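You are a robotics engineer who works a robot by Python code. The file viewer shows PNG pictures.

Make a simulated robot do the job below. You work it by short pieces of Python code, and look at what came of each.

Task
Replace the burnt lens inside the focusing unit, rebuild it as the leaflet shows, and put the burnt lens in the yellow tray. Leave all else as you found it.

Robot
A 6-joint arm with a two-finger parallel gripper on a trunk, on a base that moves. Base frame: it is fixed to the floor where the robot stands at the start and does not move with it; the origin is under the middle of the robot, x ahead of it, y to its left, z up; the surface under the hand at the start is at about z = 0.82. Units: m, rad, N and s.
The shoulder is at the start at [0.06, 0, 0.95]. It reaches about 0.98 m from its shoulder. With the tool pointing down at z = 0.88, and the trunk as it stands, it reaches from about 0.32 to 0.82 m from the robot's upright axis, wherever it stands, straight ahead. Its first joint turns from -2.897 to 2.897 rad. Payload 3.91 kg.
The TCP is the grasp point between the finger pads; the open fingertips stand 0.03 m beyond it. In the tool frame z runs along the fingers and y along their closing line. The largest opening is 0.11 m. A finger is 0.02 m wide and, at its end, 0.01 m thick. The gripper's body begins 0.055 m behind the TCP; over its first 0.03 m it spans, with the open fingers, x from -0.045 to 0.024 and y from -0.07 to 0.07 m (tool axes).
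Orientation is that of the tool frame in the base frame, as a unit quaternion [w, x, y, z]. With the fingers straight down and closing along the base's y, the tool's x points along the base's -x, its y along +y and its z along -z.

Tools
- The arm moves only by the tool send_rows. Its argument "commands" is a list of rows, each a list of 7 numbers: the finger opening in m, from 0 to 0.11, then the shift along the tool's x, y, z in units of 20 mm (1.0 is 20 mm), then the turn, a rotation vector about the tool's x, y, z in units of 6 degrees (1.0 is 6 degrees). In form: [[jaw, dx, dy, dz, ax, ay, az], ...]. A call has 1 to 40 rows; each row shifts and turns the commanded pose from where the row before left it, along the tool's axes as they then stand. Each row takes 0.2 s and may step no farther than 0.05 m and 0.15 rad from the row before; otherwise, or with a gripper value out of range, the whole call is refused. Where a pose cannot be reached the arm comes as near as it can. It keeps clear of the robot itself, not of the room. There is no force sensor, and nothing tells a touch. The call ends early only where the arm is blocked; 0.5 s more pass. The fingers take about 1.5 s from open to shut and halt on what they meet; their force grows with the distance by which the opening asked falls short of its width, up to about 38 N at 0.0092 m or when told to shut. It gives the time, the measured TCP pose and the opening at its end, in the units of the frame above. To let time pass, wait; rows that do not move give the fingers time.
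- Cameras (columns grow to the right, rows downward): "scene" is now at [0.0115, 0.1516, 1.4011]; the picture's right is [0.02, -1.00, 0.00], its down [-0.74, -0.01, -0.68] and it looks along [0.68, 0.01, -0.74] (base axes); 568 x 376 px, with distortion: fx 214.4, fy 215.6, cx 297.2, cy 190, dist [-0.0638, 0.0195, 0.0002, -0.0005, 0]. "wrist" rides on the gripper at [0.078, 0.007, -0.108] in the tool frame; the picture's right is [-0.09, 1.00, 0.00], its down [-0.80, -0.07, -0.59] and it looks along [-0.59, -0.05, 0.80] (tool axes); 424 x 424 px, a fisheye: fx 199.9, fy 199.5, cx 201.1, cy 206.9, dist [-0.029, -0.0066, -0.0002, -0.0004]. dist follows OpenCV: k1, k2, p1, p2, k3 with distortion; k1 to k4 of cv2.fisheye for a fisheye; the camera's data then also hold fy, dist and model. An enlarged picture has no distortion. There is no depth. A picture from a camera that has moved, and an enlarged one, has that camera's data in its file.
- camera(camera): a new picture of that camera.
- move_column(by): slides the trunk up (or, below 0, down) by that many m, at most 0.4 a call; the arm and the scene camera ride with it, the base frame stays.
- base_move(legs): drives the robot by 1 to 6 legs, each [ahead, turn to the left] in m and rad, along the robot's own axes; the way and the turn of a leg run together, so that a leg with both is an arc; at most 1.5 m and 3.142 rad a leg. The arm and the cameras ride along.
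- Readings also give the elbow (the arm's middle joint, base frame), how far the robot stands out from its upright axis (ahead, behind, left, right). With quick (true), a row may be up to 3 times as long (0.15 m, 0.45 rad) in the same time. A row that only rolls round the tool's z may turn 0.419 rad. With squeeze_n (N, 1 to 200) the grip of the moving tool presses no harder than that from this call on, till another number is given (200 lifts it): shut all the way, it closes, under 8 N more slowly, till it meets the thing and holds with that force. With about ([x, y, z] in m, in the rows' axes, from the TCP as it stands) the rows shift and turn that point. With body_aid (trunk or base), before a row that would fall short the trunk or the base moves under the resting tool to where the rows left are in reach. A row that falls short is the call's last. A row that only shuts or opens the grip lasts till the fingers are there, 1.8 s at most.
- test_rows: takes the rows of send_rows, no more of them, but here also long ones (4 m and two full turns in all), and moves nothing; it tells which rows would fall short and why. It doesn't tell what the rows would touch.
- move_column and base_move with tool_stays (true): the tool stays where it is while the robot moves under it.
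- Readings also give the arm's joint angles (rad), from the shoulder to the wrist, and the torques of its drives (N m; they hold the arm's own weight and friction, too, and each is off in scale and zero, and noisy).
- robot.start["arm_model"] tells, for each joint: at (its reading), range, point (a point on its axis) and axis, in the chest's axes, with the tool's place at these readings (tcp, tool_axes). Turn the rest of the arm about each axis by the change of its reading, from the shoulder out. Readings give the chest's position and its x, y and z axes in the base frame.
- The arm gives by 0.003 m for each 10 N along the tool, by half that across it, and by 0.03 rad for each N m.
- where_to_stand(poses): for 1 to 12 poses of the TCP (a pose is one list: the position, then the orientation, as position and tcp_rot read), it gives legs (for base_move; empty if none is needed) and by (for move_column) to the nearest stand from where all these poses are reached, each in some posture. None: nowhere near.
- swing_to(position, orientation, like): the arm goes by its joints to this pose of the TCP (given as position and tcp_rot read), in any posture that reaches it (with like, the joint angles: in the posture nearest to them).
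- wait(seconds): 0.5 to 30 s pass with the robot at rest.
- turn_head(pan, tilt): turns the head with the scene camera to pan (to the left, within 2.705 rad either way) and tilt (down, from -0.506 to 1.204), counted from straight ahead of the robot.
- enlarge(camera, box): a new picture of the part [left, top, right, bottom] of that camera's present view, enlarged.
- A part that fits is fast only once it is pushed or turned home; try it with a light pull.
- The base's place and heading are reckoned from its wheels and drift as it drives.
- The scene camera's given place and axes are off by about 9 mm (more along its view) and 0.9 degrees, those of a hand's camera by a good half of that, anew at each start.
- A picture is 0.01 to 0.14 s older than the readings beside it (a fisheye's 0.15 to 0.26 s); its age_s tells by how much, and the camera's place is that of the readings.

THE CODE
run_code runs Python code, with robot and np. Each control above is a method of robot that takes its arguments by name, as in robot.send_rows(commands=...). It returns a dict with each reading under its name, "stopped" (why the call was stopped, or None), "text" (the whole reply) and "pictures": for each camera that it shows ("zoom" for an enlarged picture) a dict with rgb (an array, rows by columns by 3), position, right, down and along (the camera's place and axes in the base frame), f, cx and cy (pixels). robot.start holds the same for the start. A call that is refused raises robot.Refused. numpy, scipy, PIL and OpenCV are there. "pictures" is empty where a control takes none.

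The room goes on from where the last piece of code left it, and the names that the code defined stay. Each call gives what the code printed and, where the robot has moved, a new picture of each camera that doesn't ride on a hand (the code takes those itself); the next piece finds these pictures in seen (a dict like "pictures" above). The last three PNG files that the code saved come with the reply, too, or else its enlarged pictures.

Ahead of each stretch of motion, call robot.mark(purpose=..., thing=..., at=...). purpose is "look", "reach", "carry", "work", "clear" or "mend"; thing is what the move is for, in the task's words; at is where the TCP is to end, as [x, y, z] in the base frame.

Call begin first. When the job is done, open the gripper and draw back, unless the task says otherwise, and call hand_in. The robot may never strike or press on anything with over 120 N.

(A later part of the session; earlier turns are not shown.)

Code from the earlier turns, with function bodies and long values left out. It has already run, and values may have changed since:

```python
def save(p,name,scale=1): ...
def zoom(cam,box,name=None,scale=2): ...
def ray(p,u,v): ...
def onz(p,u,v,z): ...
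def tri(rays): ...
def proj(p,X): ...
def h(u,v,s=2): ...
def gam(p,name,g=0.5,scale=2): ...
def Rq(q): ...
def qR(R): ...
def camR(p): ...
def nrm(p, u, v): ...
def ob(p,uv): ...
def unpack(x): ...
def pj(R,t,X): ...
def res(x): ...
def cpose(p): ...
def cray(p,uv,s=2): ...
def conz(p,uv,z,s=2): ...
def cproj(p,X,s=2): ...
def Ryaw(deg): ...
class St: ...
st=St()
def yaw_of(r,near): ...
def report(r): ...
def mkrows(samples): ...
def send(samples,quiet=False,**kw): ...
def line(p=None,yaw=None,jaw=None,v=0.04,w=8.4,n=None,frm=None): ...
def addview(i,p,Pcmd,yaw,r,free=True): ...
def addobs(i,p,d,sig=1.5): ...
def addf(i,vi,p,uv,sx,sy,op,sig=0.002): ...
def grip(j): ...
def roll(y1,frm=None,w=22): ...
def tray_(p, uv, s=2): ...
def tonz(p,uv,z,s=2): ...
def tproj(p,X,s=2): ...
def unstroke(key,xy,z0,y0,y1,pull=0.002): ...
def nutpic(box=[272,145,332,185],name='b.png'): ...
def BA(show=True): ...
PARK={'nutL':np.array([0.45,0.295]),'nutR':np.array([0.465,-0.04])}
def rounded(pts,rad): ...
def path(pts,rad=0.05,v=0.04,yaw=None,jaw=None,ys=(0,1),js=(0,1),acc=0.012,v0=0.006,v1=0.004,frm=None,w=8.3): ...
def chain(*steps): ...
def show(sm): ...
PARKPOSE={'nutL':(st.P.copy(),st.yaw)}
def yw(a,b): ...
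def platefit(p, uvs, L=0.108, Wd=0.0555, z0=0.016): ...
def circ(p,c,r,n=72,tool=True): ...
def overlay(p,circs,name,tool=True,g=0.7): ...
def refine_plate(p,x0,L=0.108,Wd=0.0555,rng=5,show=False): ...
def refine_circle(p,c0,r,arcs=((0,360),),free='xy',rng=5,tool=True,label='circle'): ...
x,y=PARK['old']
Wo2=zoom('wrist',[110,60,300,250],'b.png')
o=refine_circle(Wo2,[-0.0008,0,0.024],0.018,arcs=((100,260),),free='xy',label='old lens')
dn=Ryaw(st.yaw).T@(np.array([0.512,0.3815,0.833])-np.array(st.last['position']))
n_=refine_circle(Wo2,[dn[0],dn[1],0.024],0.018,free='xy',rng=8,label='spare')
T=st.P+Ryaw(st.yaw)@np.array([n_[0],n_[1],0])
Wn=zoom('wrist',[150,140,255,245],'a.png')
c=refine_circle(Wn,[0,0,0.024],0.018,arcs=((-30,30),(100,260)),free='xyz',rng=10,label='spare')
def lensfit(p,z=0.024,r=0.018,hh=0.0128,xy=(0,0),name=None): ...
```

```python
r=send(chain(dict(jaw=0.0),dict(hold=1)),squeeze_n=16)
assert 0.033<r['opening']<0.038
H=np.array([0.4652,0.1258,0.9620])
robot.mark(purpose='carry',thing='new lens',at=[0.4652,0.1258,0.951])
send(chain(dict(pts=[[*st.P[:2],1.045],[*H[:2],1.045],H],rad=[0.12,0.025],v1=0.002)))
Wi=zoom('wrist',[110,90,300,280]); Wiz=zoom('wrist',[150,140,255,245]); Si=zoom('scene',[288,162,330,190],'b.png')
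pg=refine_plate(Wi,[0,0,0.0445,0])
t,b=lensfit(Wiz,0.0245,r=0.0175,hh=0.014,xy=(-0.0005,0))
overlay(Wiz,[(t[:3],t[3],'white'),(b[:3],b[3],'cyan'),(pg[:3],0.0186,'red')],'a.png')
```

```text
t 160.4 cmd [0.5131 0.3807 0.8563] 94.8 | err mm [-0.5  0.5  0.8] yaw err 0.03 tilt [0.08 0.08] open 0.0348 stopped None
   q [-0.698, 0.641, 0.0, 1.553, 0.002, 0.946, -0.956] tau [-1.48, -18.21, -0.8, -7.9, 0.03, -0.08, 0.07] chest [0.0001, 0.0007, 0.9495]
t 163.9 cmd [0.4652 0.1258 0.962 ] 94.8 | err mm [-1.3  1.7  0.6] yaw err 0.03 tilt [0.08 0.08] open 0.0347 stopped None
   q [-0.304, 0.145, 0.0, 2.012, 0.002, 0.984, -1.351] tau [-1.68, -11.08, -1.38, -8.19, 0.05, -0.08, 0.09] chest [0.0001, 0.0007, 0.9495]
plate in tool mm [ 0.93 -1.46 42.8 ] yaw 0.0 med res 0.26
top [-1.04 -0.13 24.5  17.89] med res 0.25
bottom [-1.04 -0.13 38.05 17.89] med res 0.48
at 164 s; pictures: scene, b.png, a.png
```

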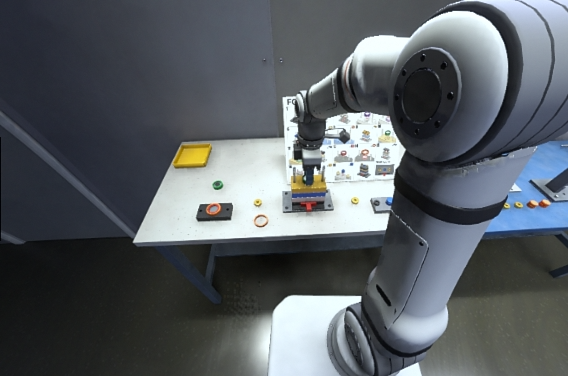

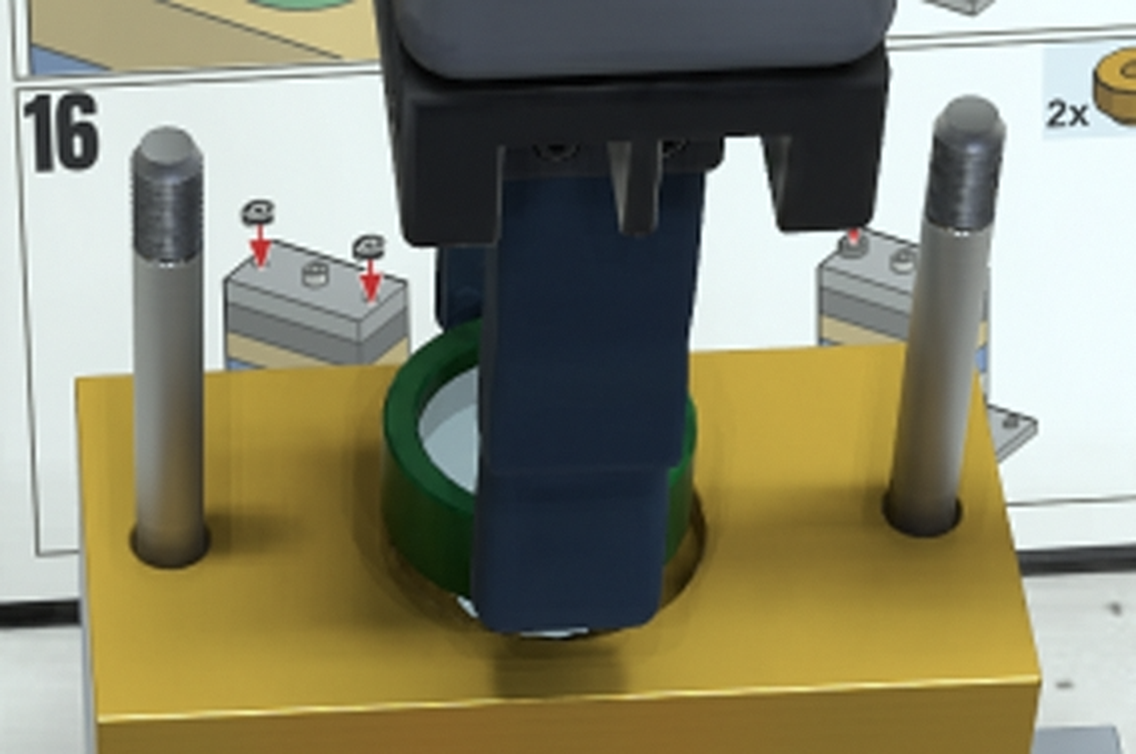

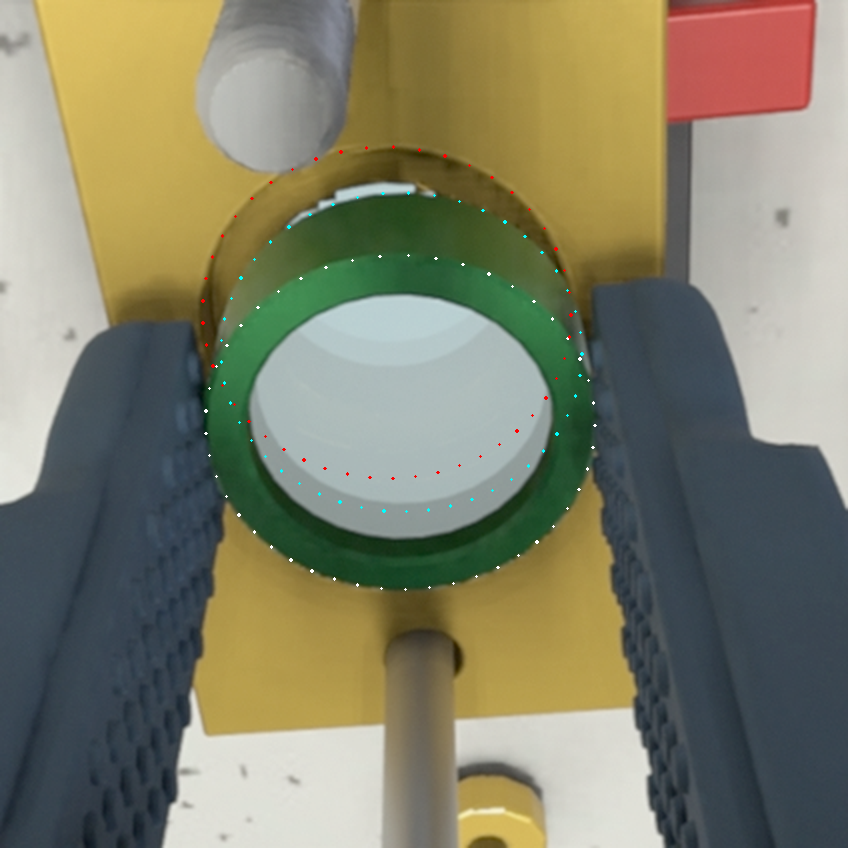

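```python
LT=t.copy()
d=Ryaw(st.yaw)@np.array([pg[0]-LT[0],pg[1]-LT[1]+0.00015,0.0018]); print(d)
send(chain(dict(p=st.P+d,n=2)))
Wi=zoom('wrist',[110,90,300,280]); Wiz=zoom('wrist',[150,140,255,245]); Si=zoom('scene',[288,162,330,190],'b.png')
pg=refine_plate(Wi,[-0.001,0,0.041,0])
overlay(Wiz,[(t[:3],t[3],'white'),(b[:3],b[3],'cyan'),(pg[:3],0.0186,'red')],'a.png')
```

```text
[ 0.0013 -0.0019 -0.0018]
t 164.6 cmd [0.4665 0.1239 0.9602] 94.8 | err mm [0.1 1.7 0.8] yaw err 0.03 tilt [-0.01  0.16] open 0.0347 stopped None
   q [-0.298, 0.148, 0.0, 2.012, 0.002, 0.981, -1.356] tau [-1.11, -11.01, -1.07, -8.58, 0.03, -0.16, 0.09] chest [0.0001, 0.0007, 0.9494]
plate in tool mm [-0.07 -0.54 41.76] yaw 0.27 med res 0.3
at 165 s; pictures: scene, b.png, a.png
```

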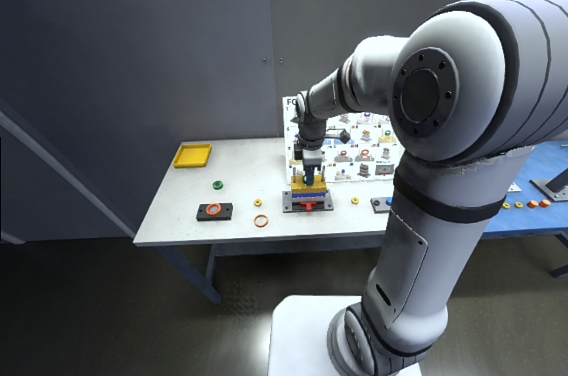

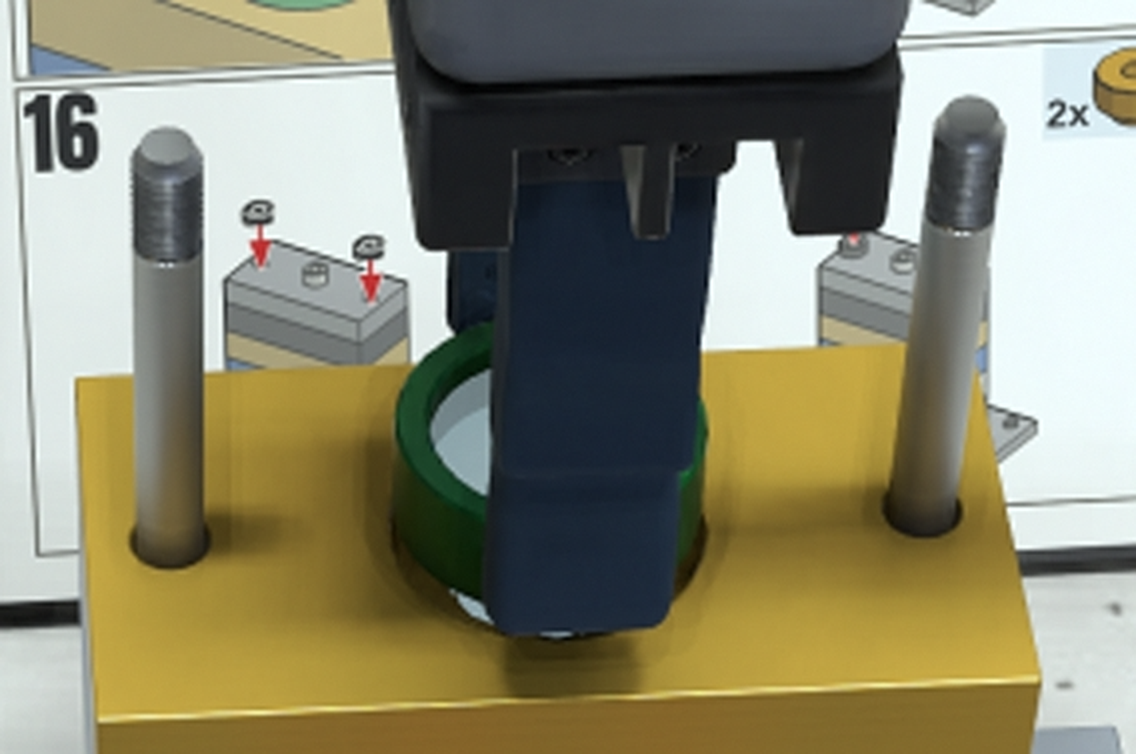

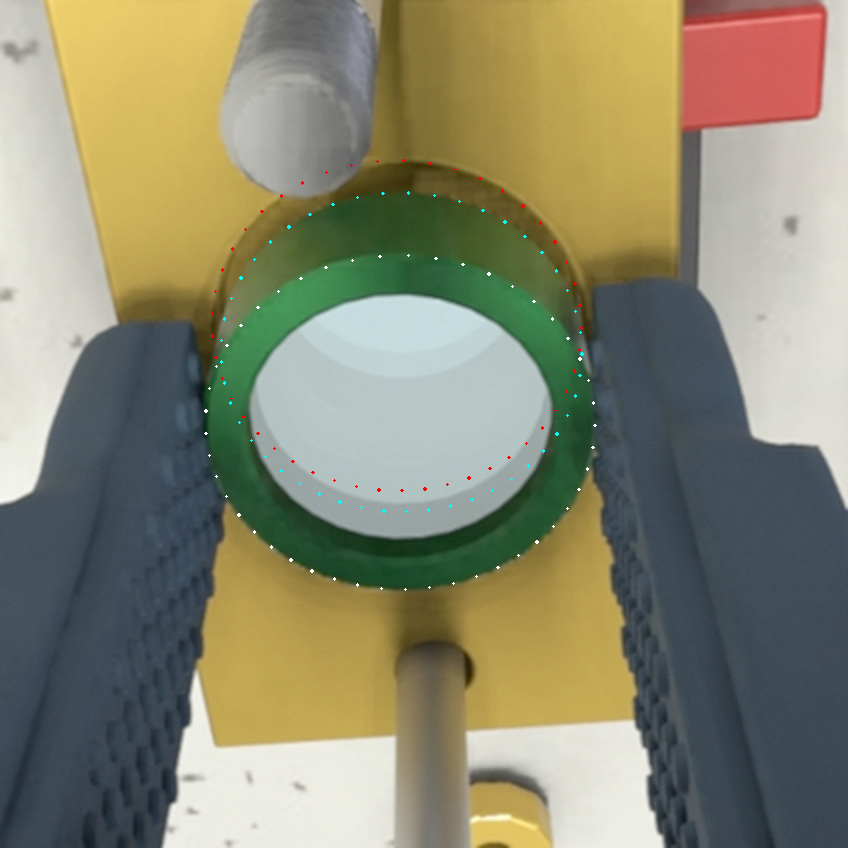

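```python
d=Ryaw(st.yaw)@np.array([0.0006,-0.0002,0.001])
send(chain(dict(p=st.P+d,n=1),dict(p=st.P+d-[0,0,0.0083],n=5),dict(hold=1)))
Wi=zoom('wrist',[110,90,300,280]); Wiz=zoom('wrist',[150,140,255,245]); Si=zoom('scene',[288,162,330,190],'b.png')
pg=refine_plate(Wi,[-0.001,0,0.0335,0])
t,b=lensfit(Wiz,0.0245,r=0.0175,hh=0.009,xy=(-0.0005,0))
overlay(Wiz,[(t[:3],t[3],'white'),(pg[:3],0.0186,'red')],'a.png')
```

```text
t 166.2 cmd [0.4668 0.1234 0.9509] 94.8 | err mm [-0.1  0.5  0.7] yaw err 0.03 tilt [-0.01  0.16] open 0.0347 stopped None
   q [-0.295, 0.161, 0.0, 2.023, 0.003, 0.96, -1.36] tau [-1.69, -11.61, -1.39, -7.6, -0.16, -0.3, 0.12] chest [0.0, 0.0007, 0.9494]
plate in tool mm [-1.02  0.21 32.93] yaw 0.11 med res 0.28
top [-1.01 -0.11 24.5  17.9 ] med res 0.24
bottom [-1.01 -0.11 34.91 17.9 ] med res 0.55
at 166 s; pictures: scene, b.png, a.png
```

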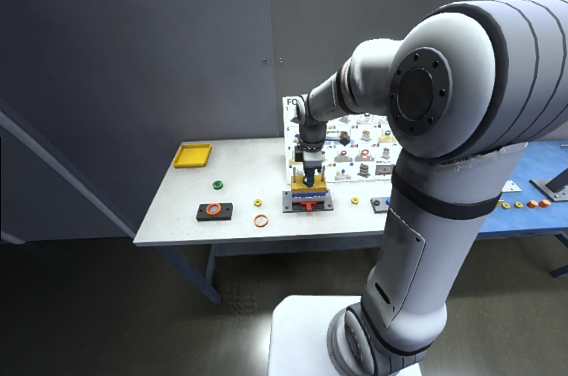

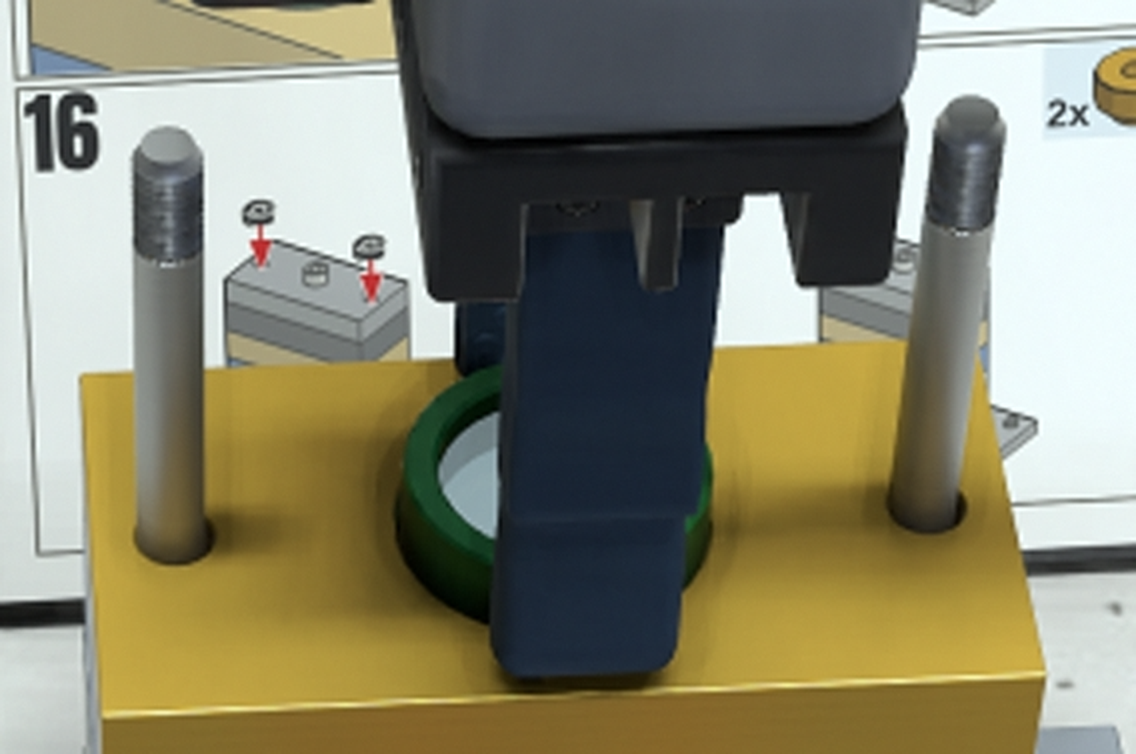

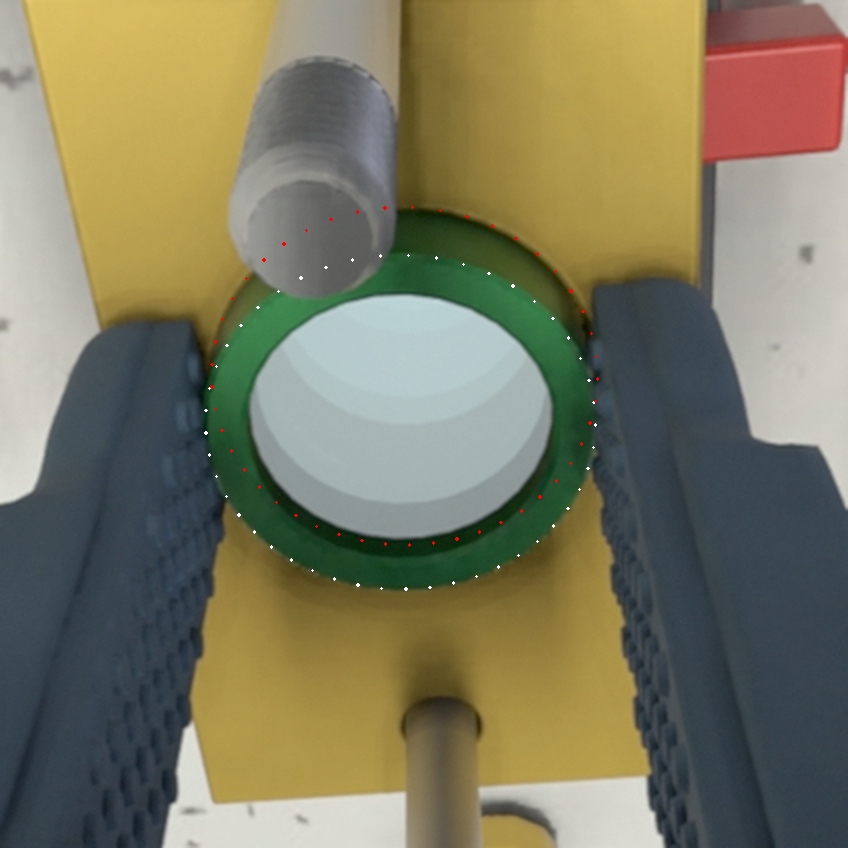

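```python
send(chain(dict(jaw=0.047)))
Wi2=zoom('wrist',[150,140,255,245],'c.png')
T=PARKPOSE['ring'][0]+[0,0.0002,0.0003]
robot.mark(purpose='reach',thing='orange ring',at=T.tolist())
send(chain(dict(pts=[[*st.P[:2],1.035],[*T[:2],1.035],T],rad=[0.025,0.08],jaw=0.057,js=(0.2,0.6),v1=0.002)))
Wq=zoom('wrist',[150,140,255,245]); Sq=zoom('scene',[288,162,330,190],'b.png')
t,b=lensfit(Wq,0.0238,r=0.0224,hh=0.009,name='a.png')
```

```text
t 166.8 cmd [0.4668 0.1234 0.9509] 94.8 | err mm [-0.1  0.6  0.5] yaw err 0.03 tilt [0.08 0.08] open 0.0463 stopped None
   q [-0.297, 0.159, 0.0, 2.023, 0.002, 0.958, -1.36] tau [-1.36, -10.92, -1.26, -8.47, 0.01, -0.05, 0.09] chest [0.0001, 0.0006, 0.9494]
t 169.9 cmd [0.38   0.2752 0.8511] 94.8 | err mm [-0.8  0.3 -1. ] yaw err 0.03 tilt [0.16 0.01] open 0.0573 stopped None
   q [-0.712, 0.311, 0.0, 2.147, 0.0, 0.684, -0.941] tau [-1.96, -12.29, -0.79, -7.12, 0.01, -0.14, 0.16] chest [0.0001, 0.0007, 0.9494]
top [-0.31 -1.79 23.8  22.51] med res 0.19
bottom [-0.31 -1.79 31.75 22.51] med res 0.23
at 170 s; pictures: scene, c.png, b.png, a.png
```

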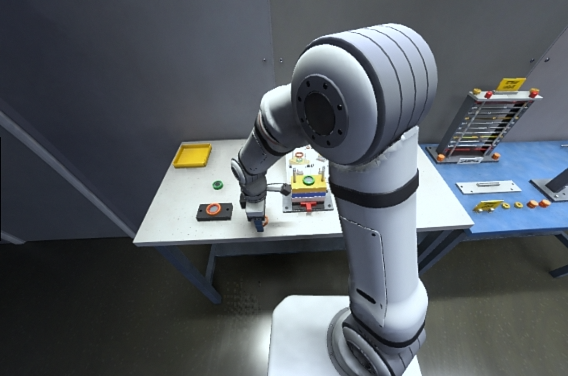

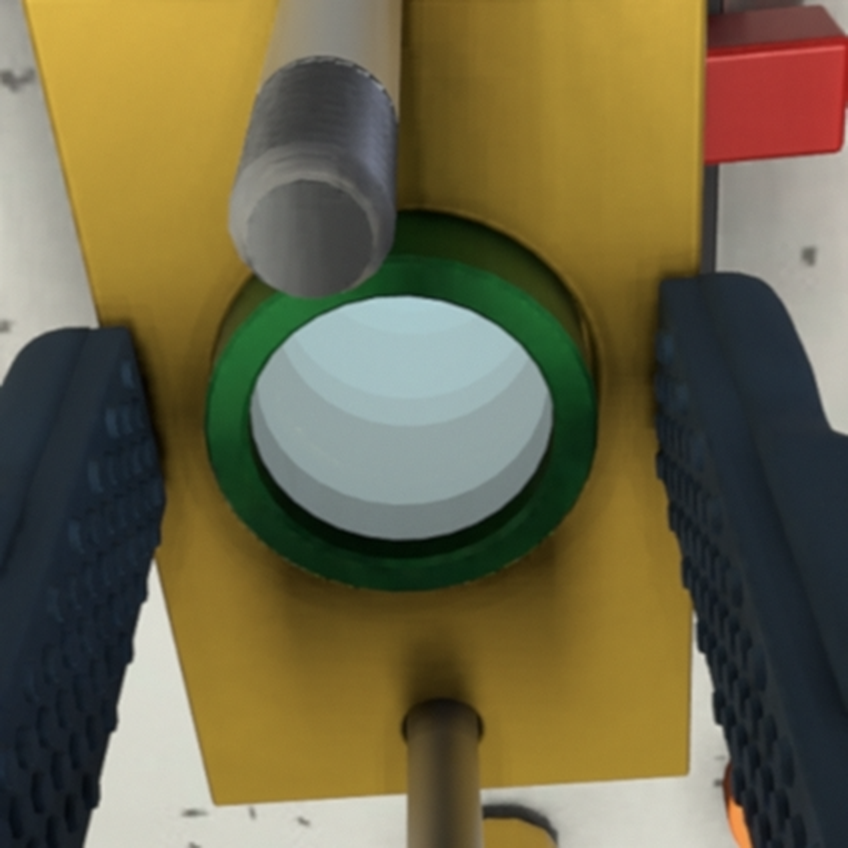

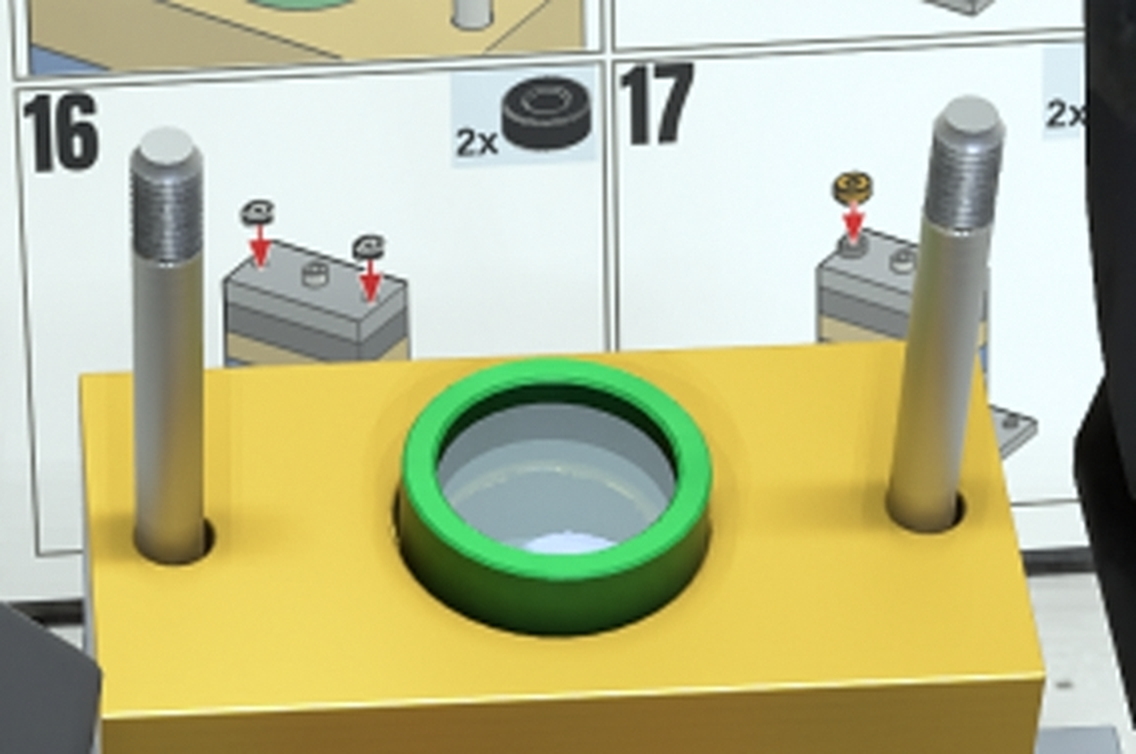

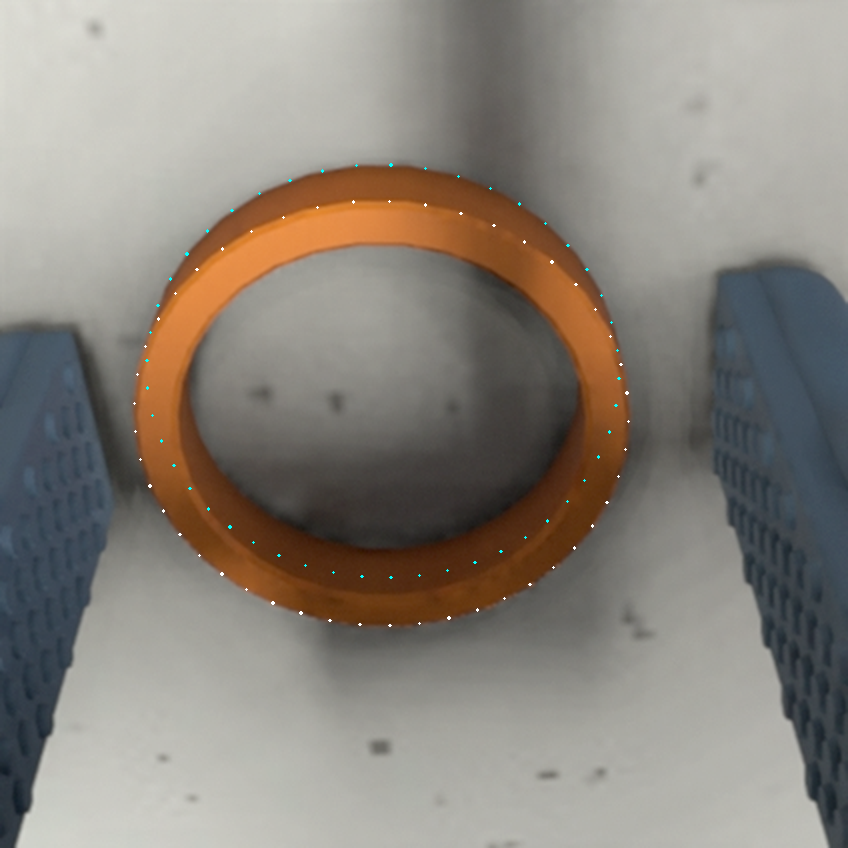

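```python
lw=refine_circle(Sq,[0.4665,0.125,0.9277],0.0177,arcs=((-90,90),),free='xy',tool=False,label='lens world')
d=Ryaw(st.yaw)@np.array([0,t[1]*0.8,-0.0012])
r=send(chain(dict(p=st.P+d,n=1),dict(jaw=0.0),dict(hold=1)),squeeze_n=16)
assert 0.042<r['opening']<0.047
H=np.array([0.4662,0.1247,0.9640])
robot.mark(purpose='carry',thing='orange ring',at=[0.4662,0.1247,0.951])
send(chain(dict(pts=[[*st.P[:2],1.04],[*H[:2],1.04],H],rad=[0.08,0.025],v1=0.002)))
Wi=zoom('wrist',[110,90,300,280]); Wiz=zoom('wrist',[150,135,255,240]); Si=zoom('scene',[288,162,330,190],'b.png')
pg=refine_plate(Wi,[0,0,0.046,0])
t,b=lensfit(Wiz,0.0238,r=0.0224,hh=0.008)
lz=refine_circle(Wiz,[pg[0],pg[1],pg[2]-0.0088],0.0178,arcs=((130,230),),free='xy',label='lens top')
overlay(Wiz,[(t[:3],t[3],'white'),(b[:3],b[3],'cyan'),(lz[:3],0.0178,'red')],'a.png')
```

```text
lens world [467.22 124.86 927.7   17.7 ] med res 0.28
t 171.3 cmd [0.3814 0.2753 0.8523] 94.8 | err mm [0.1 0.5 0. ] yaw err 0.03 tilt [0.16 0.01] open 0.0444 stopped None
   q [-0.71, 0.312, 0.0, 2.138, 0.0, 0.691, -0.944] tau [-1.41, -12.42, -0.89, -6.83, 0.03, -0.09, 0.12] chest [0.0, 0.0006, 0.9495]
t 174.3 cmd [0.4662 0.1247 0.964 ] 94.8 | err mm [ 0.8 -0.3 -0.8] yaw err 0.03 tilt [ 0. -0.] open 0.0444 stopped None
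   q [-0.298, 0.145, 0.0, 2.005, 0.0, 0.991, -1.356] tau [-1.67, -11.06, -0.66, -8.37, 0.1, 0.03, 0.1] chest [0.0002, 0.0007, 0.9495]
plate in tool mm [-1.01 -0.29 45.16] yaw 0.11 med res 0.24
top [ 0.57  0.03 23.8  22.42] med res 0.22
bottom [ 0.57  0.03 31.81 22.42] med res 0.29
lens top [-0.64 -0.57 36.36 17.8 ] med res 0.3
at 174 s; pictures: scene, b.png, a.png
```

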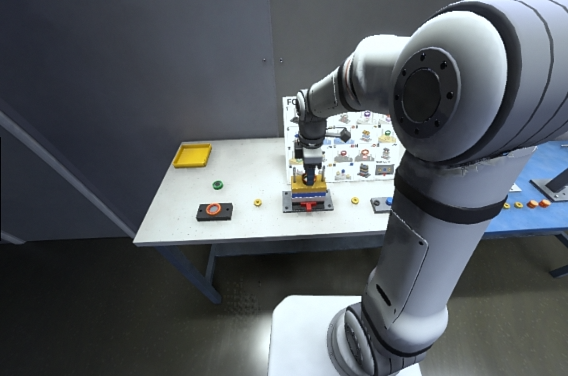

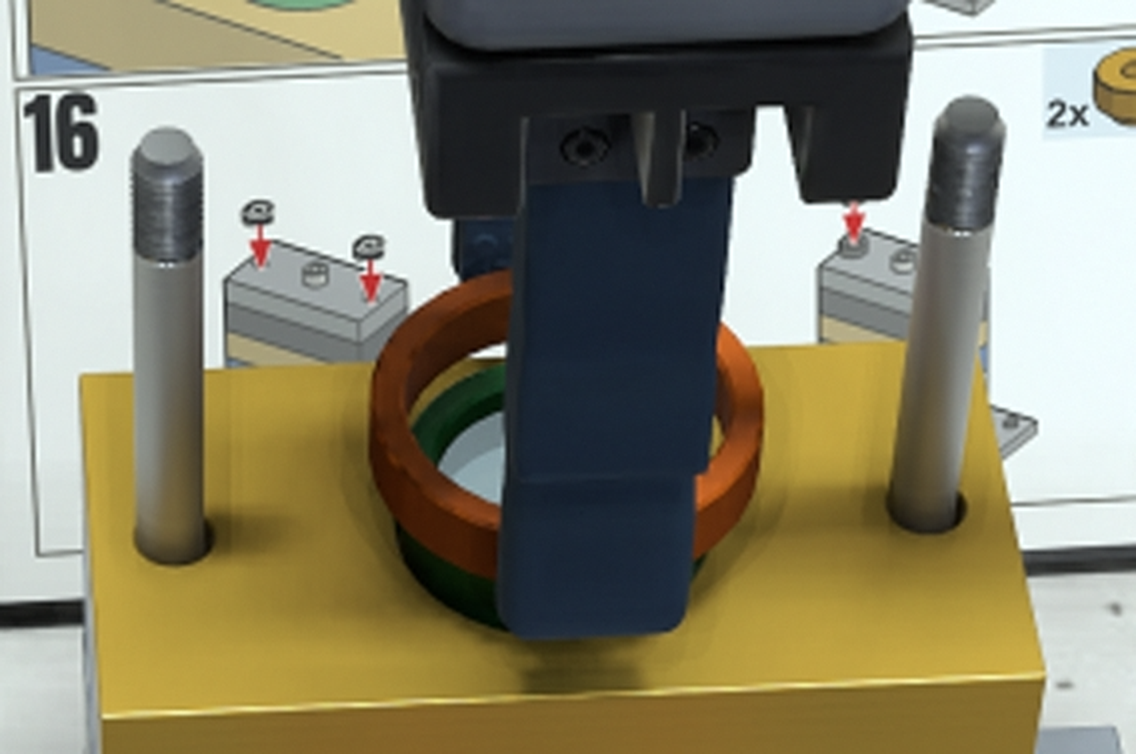

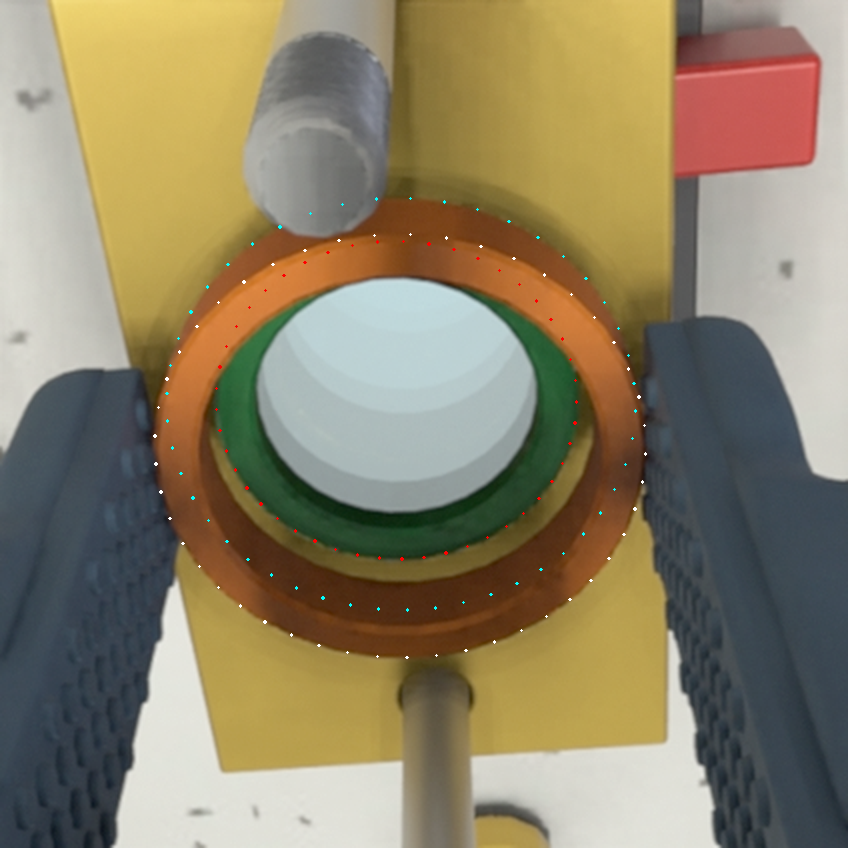

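```python
RT=t.copy()
d=Ryaw(st.yaw)@np.array([-0.0011,-0.00055,0.0025])
send(chain(dict(p=st.P+d,n=2)))
Wi=zoom('wrist',[110,90,300,280]); Wiz=zoom('wrist',[150,135,255,240]); Si=zoom('scene',[288,162,330,190],'b.png')
pg=refine_plate(Wi,[0,0,0.043,0])
lz=refine_circle(Wiz,[pg[0],pg[1],pg[2]-0.0088],0.0178,arcs=((130,230),),free='xy',label='lens top')
overlay(Wiz,[(t[:3],t[3],'white'),(b[:3],b[3],'cyan'),(lz[:3],0.0178,'red')],'a.png')
```

```text
t 175.0 cmd [0.4667 0.1258 0.9615] 94.8 | err mm [-0.1  0.2  0.8] yaw err 0.03 tilt [ 0. -0.] open 0.0444 stopped None
   q [-0.3, 0.148, 0.0, 2.007, 0.0, 0.986, -1.353] tau [-1.61, -10.83, -1.11, -7.71, 0.04, -0.19, 0.02] chest [0.0001, 0.0007, 0.9494]
plate in tool mm [ 0.14  0.41 43.09] yaw 0.11 med res 0.27
lens top [ 0.46  0.04 34.29 17.8 ] med res 0.37
at 175 s; pictures: scene, b.png, a.png
```

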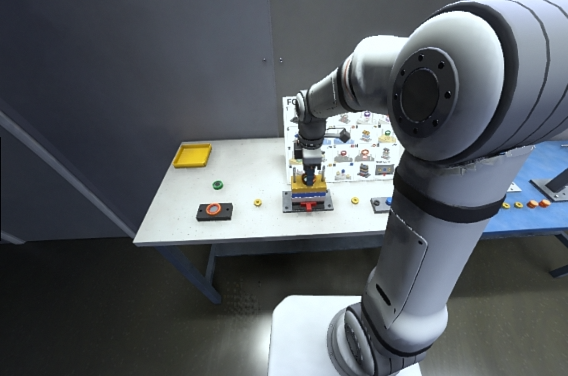

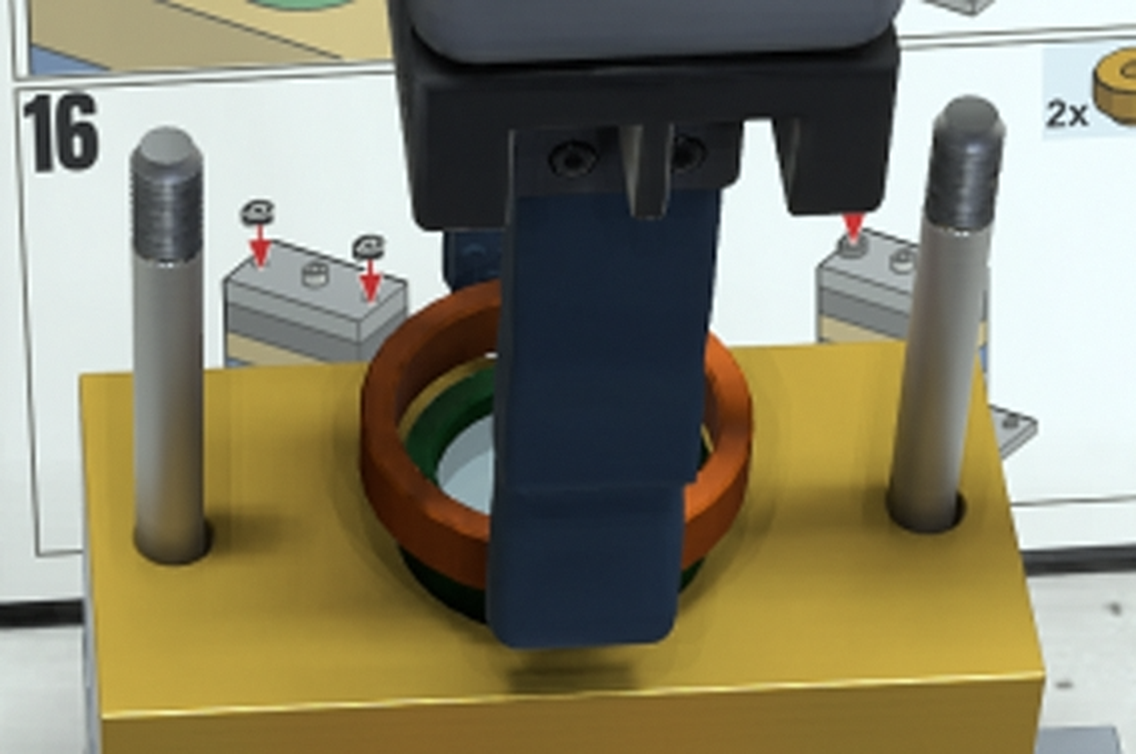

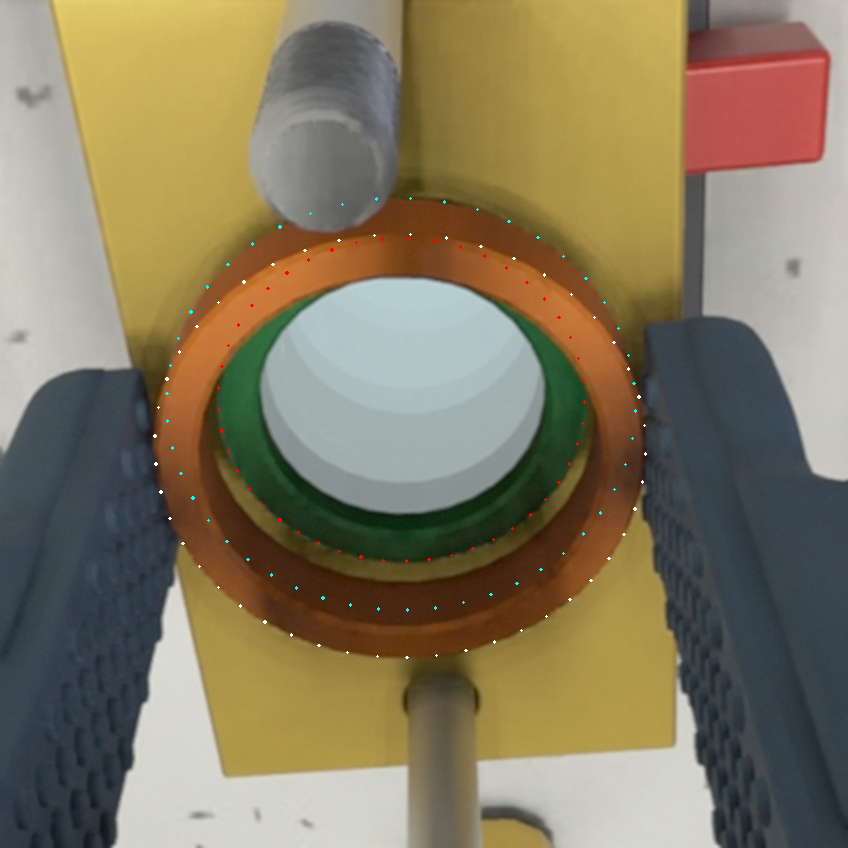

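```python
P1=st.P+[0,-0.0002,-0.001]
send(chain(dict(p=P1,n=1),dict(p=P1-[0,0,0.0105],n=6),dict(hold=1)))
Wi=zoom('wrist',[110,90,300,280]); Wiz=zoom('wrist',[150,135,255,240]); Si=zoom('scene',[288,162,330,190],'b.png')
pg=refine_plate(Wi,[0,0,0.033,0])
overlay(Wiz,[(t[:3],t[3],'white'),(b[:3],b[3],'cyan')],'a.png')
```

```text
t 176.7 cmd [0.4667 0.1256 0.95  ] 94.8 | err mm [0.3 0.9 2.3] yaw err 0.03 tilt [0.16 0.01] open 0.0444 stopped None
   q [-0.3, 0.161, 0.0, 2.019, 0.0, 0.962, -1.353] tau [-1.6, -8.45, -0.66, -5.8, 0.11, -0.21, 0.09] chest [-0.0003, 0.0005, 0.9496]
plate in tool mm [ 0.42  0.28 33.28] yaw 0.07 med res 0.25
at 177 s; pictures: scene, b.png, a.png
```

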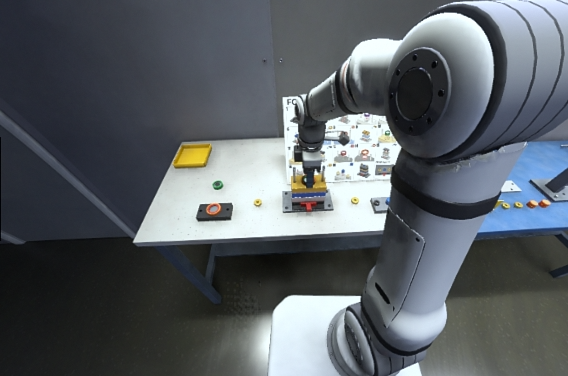

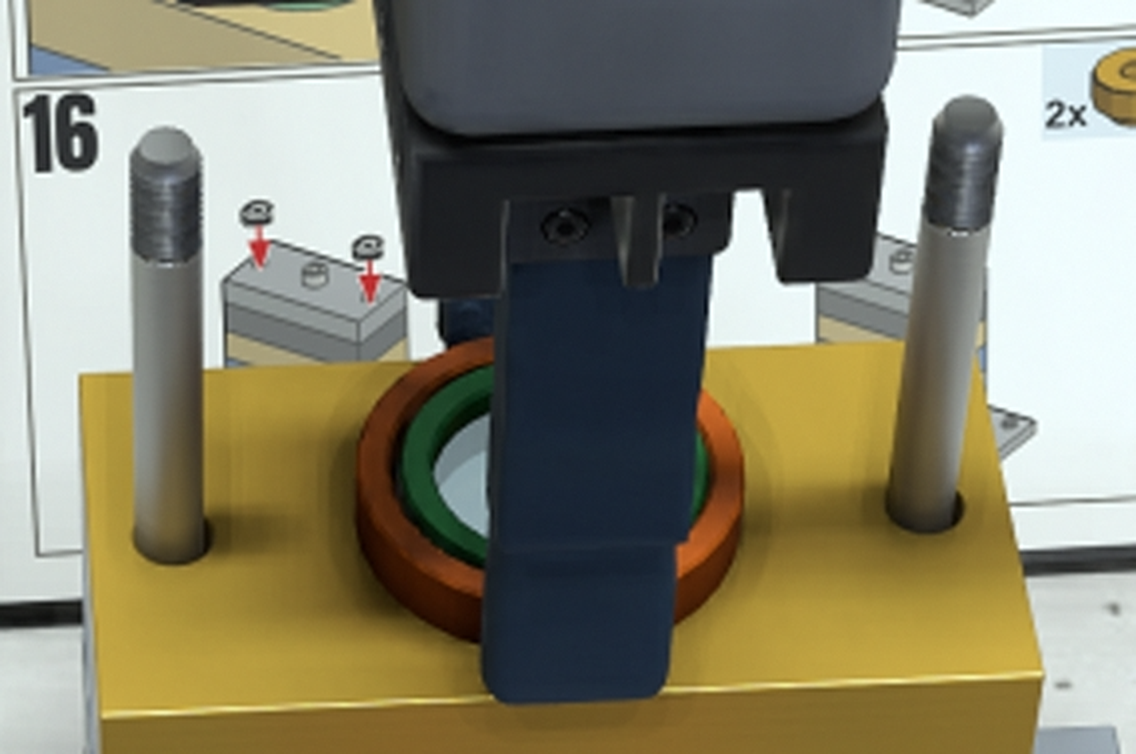

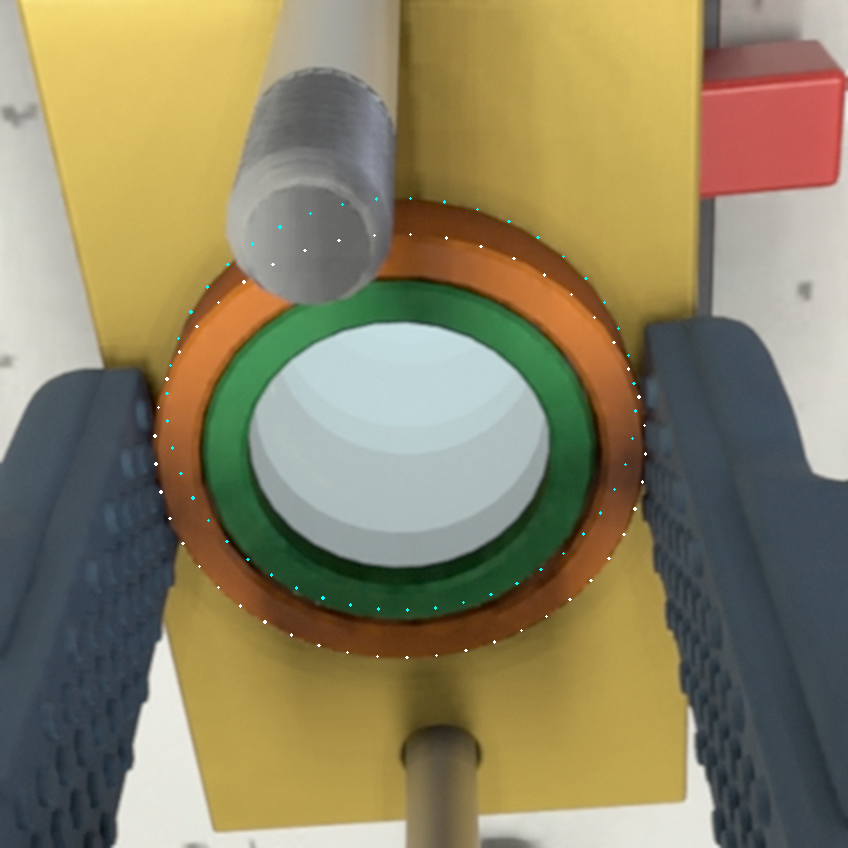

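```python
send(chain(dict(p=st.P+[0,0,0.0012],n=1),dict(jaw=0.054)))
T=PARKPOSE['black'][0]+[0.0005,0.0008,0.0012]
robot.mark(purpose='reach',thing='black plate',at=T.tolist())
send(chain(dict(pts=[[*st.P[:2],1.035],[*T[:2],1.035],T],rad=[0.025,0.10],jaw=0.072,js=(0.2,0.6),v1=0.002)),squeeze_n=200)
Wq=zoom('wrist',[110,90,300,280],'a.png')
pf=refine_plate(Wq,[0,0,0.0135,0])
```

```text
t 177.4 cmd [0.4667 0.1256 0.9512] 94.8 | err mm [ 0.2 -0.1 -0.3] yaw err 0.03 tilt [-0.08 -0.08] open 0.0543 stopped None
   q [-0.3, 0.162, 0.0, 2.023, 0.0, 0.958, -1.353] tau [-1.3, -11.6, -0.91, -7.44, -0.01, -0.14, 0.06] chest [0.0002, 0.0007, 0.9493]
t 181.1 cmd [0.4055 0.4308 0.854 ] 94.8 | err mm [-0.6 -0.6  0.1] yaw err 0.03 tilt [-0.08  0.08] open 0.0714 stopped None
   q [-0.894, 0.56, 0.0, 1.714, 0.002, 0.867, -0.759] tau [-1.82, -17.65, -1.2, -7.57, 0.03, -0.05, 0.12] chest [0.0, 0.0006, 0.9494]
plate in tool mm [-0.57 -0.31 11.26] yaw -0.2 med res 0.41
at 181 s; pictures: scene, a.png
```

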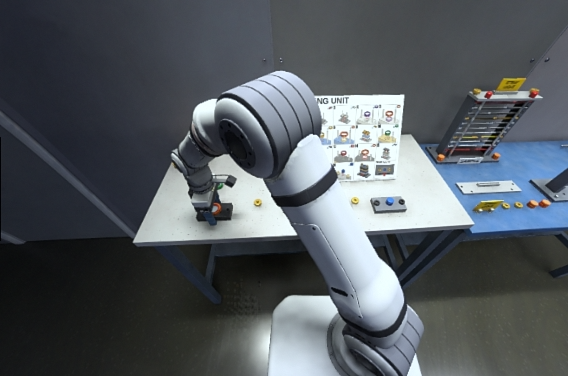

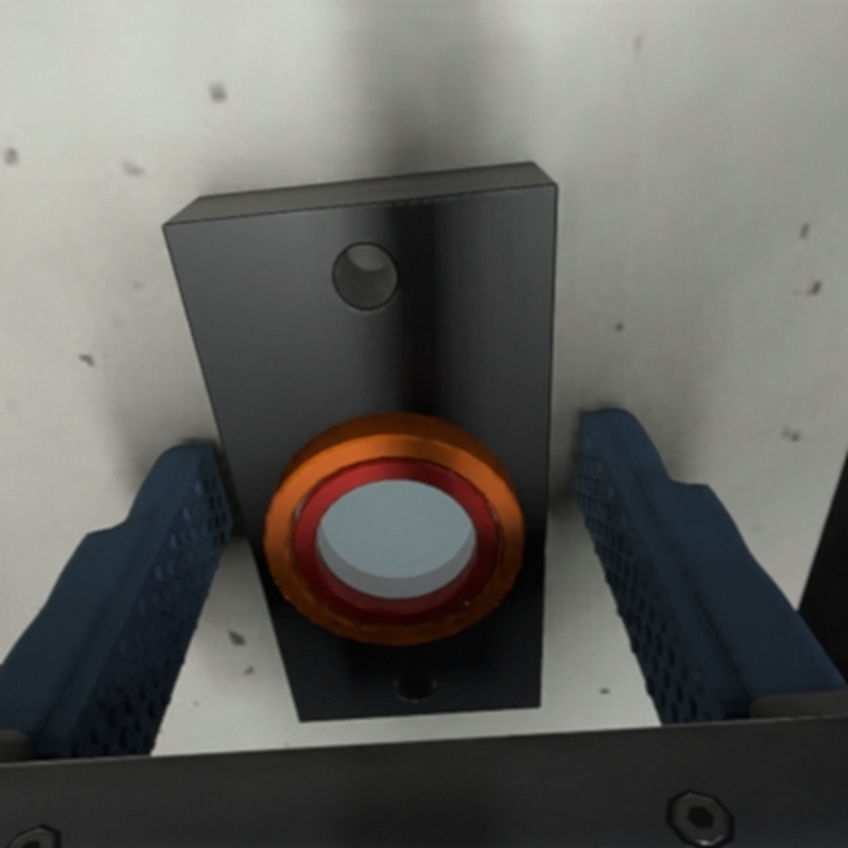

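```python
r=send(chain(dict(jaw=0.0),dict(hold=1)))
assert 0.054<r['opening']<0.058
H=np.array([0.4662,0.1253,1.0225])
robot.mark(purpose='carry',thing='black plate',at=[0.4662,0.1253,0.953])
send(chain(dict(pts=[[*st.P[:2],1.05],[*H[:2],1.05],H],rad=[0.10,0.02],v=0.03,acc=0.006,v0=0.003,v1=0.002)))
Wi=zoom('wrist',[110,70,300,260],'a.png'); Wi2=zoom('wrist',[110,90,300,280],'c.png'); Si=zoom('scene',[280,145,340,185],'b.png')
```

```text
t 182.2 cmd [0.4055 0.4308 0.854 ] 94.8 | err mm [-0.5 -1.4 -0.3] yaw err 0.03 tilt [-0.08  0.08] open 0.0559 stopped None
   q [-0.894, 0.559, 0.0, 1.714, 0.002, 0.867, -0.759] tau [-1.48, -17.64, -1.2, -7.65, 0.23, -0.44, 0.03] chest [0.0001, 0.0007, 0.9494]
t 186.8 cmd [0.4662 0.1253 1.0225] 94.8 | err mm [1.  0.2 0.6] yaw err 0.03 tilt [-0.08  0.08] open 0.0559 stopped None
   q [-0.298, 0.086, 0.0, 1.906, 0.002, 1.148, -1.354] tau [-2.1, -12.19, -0.78, -9.98, 0.05, 0.08, 0.08] chest [0.0003, 0.0008, 0.9494]
at 187 s; pictures: scene, a.png, c.png, b.png
```

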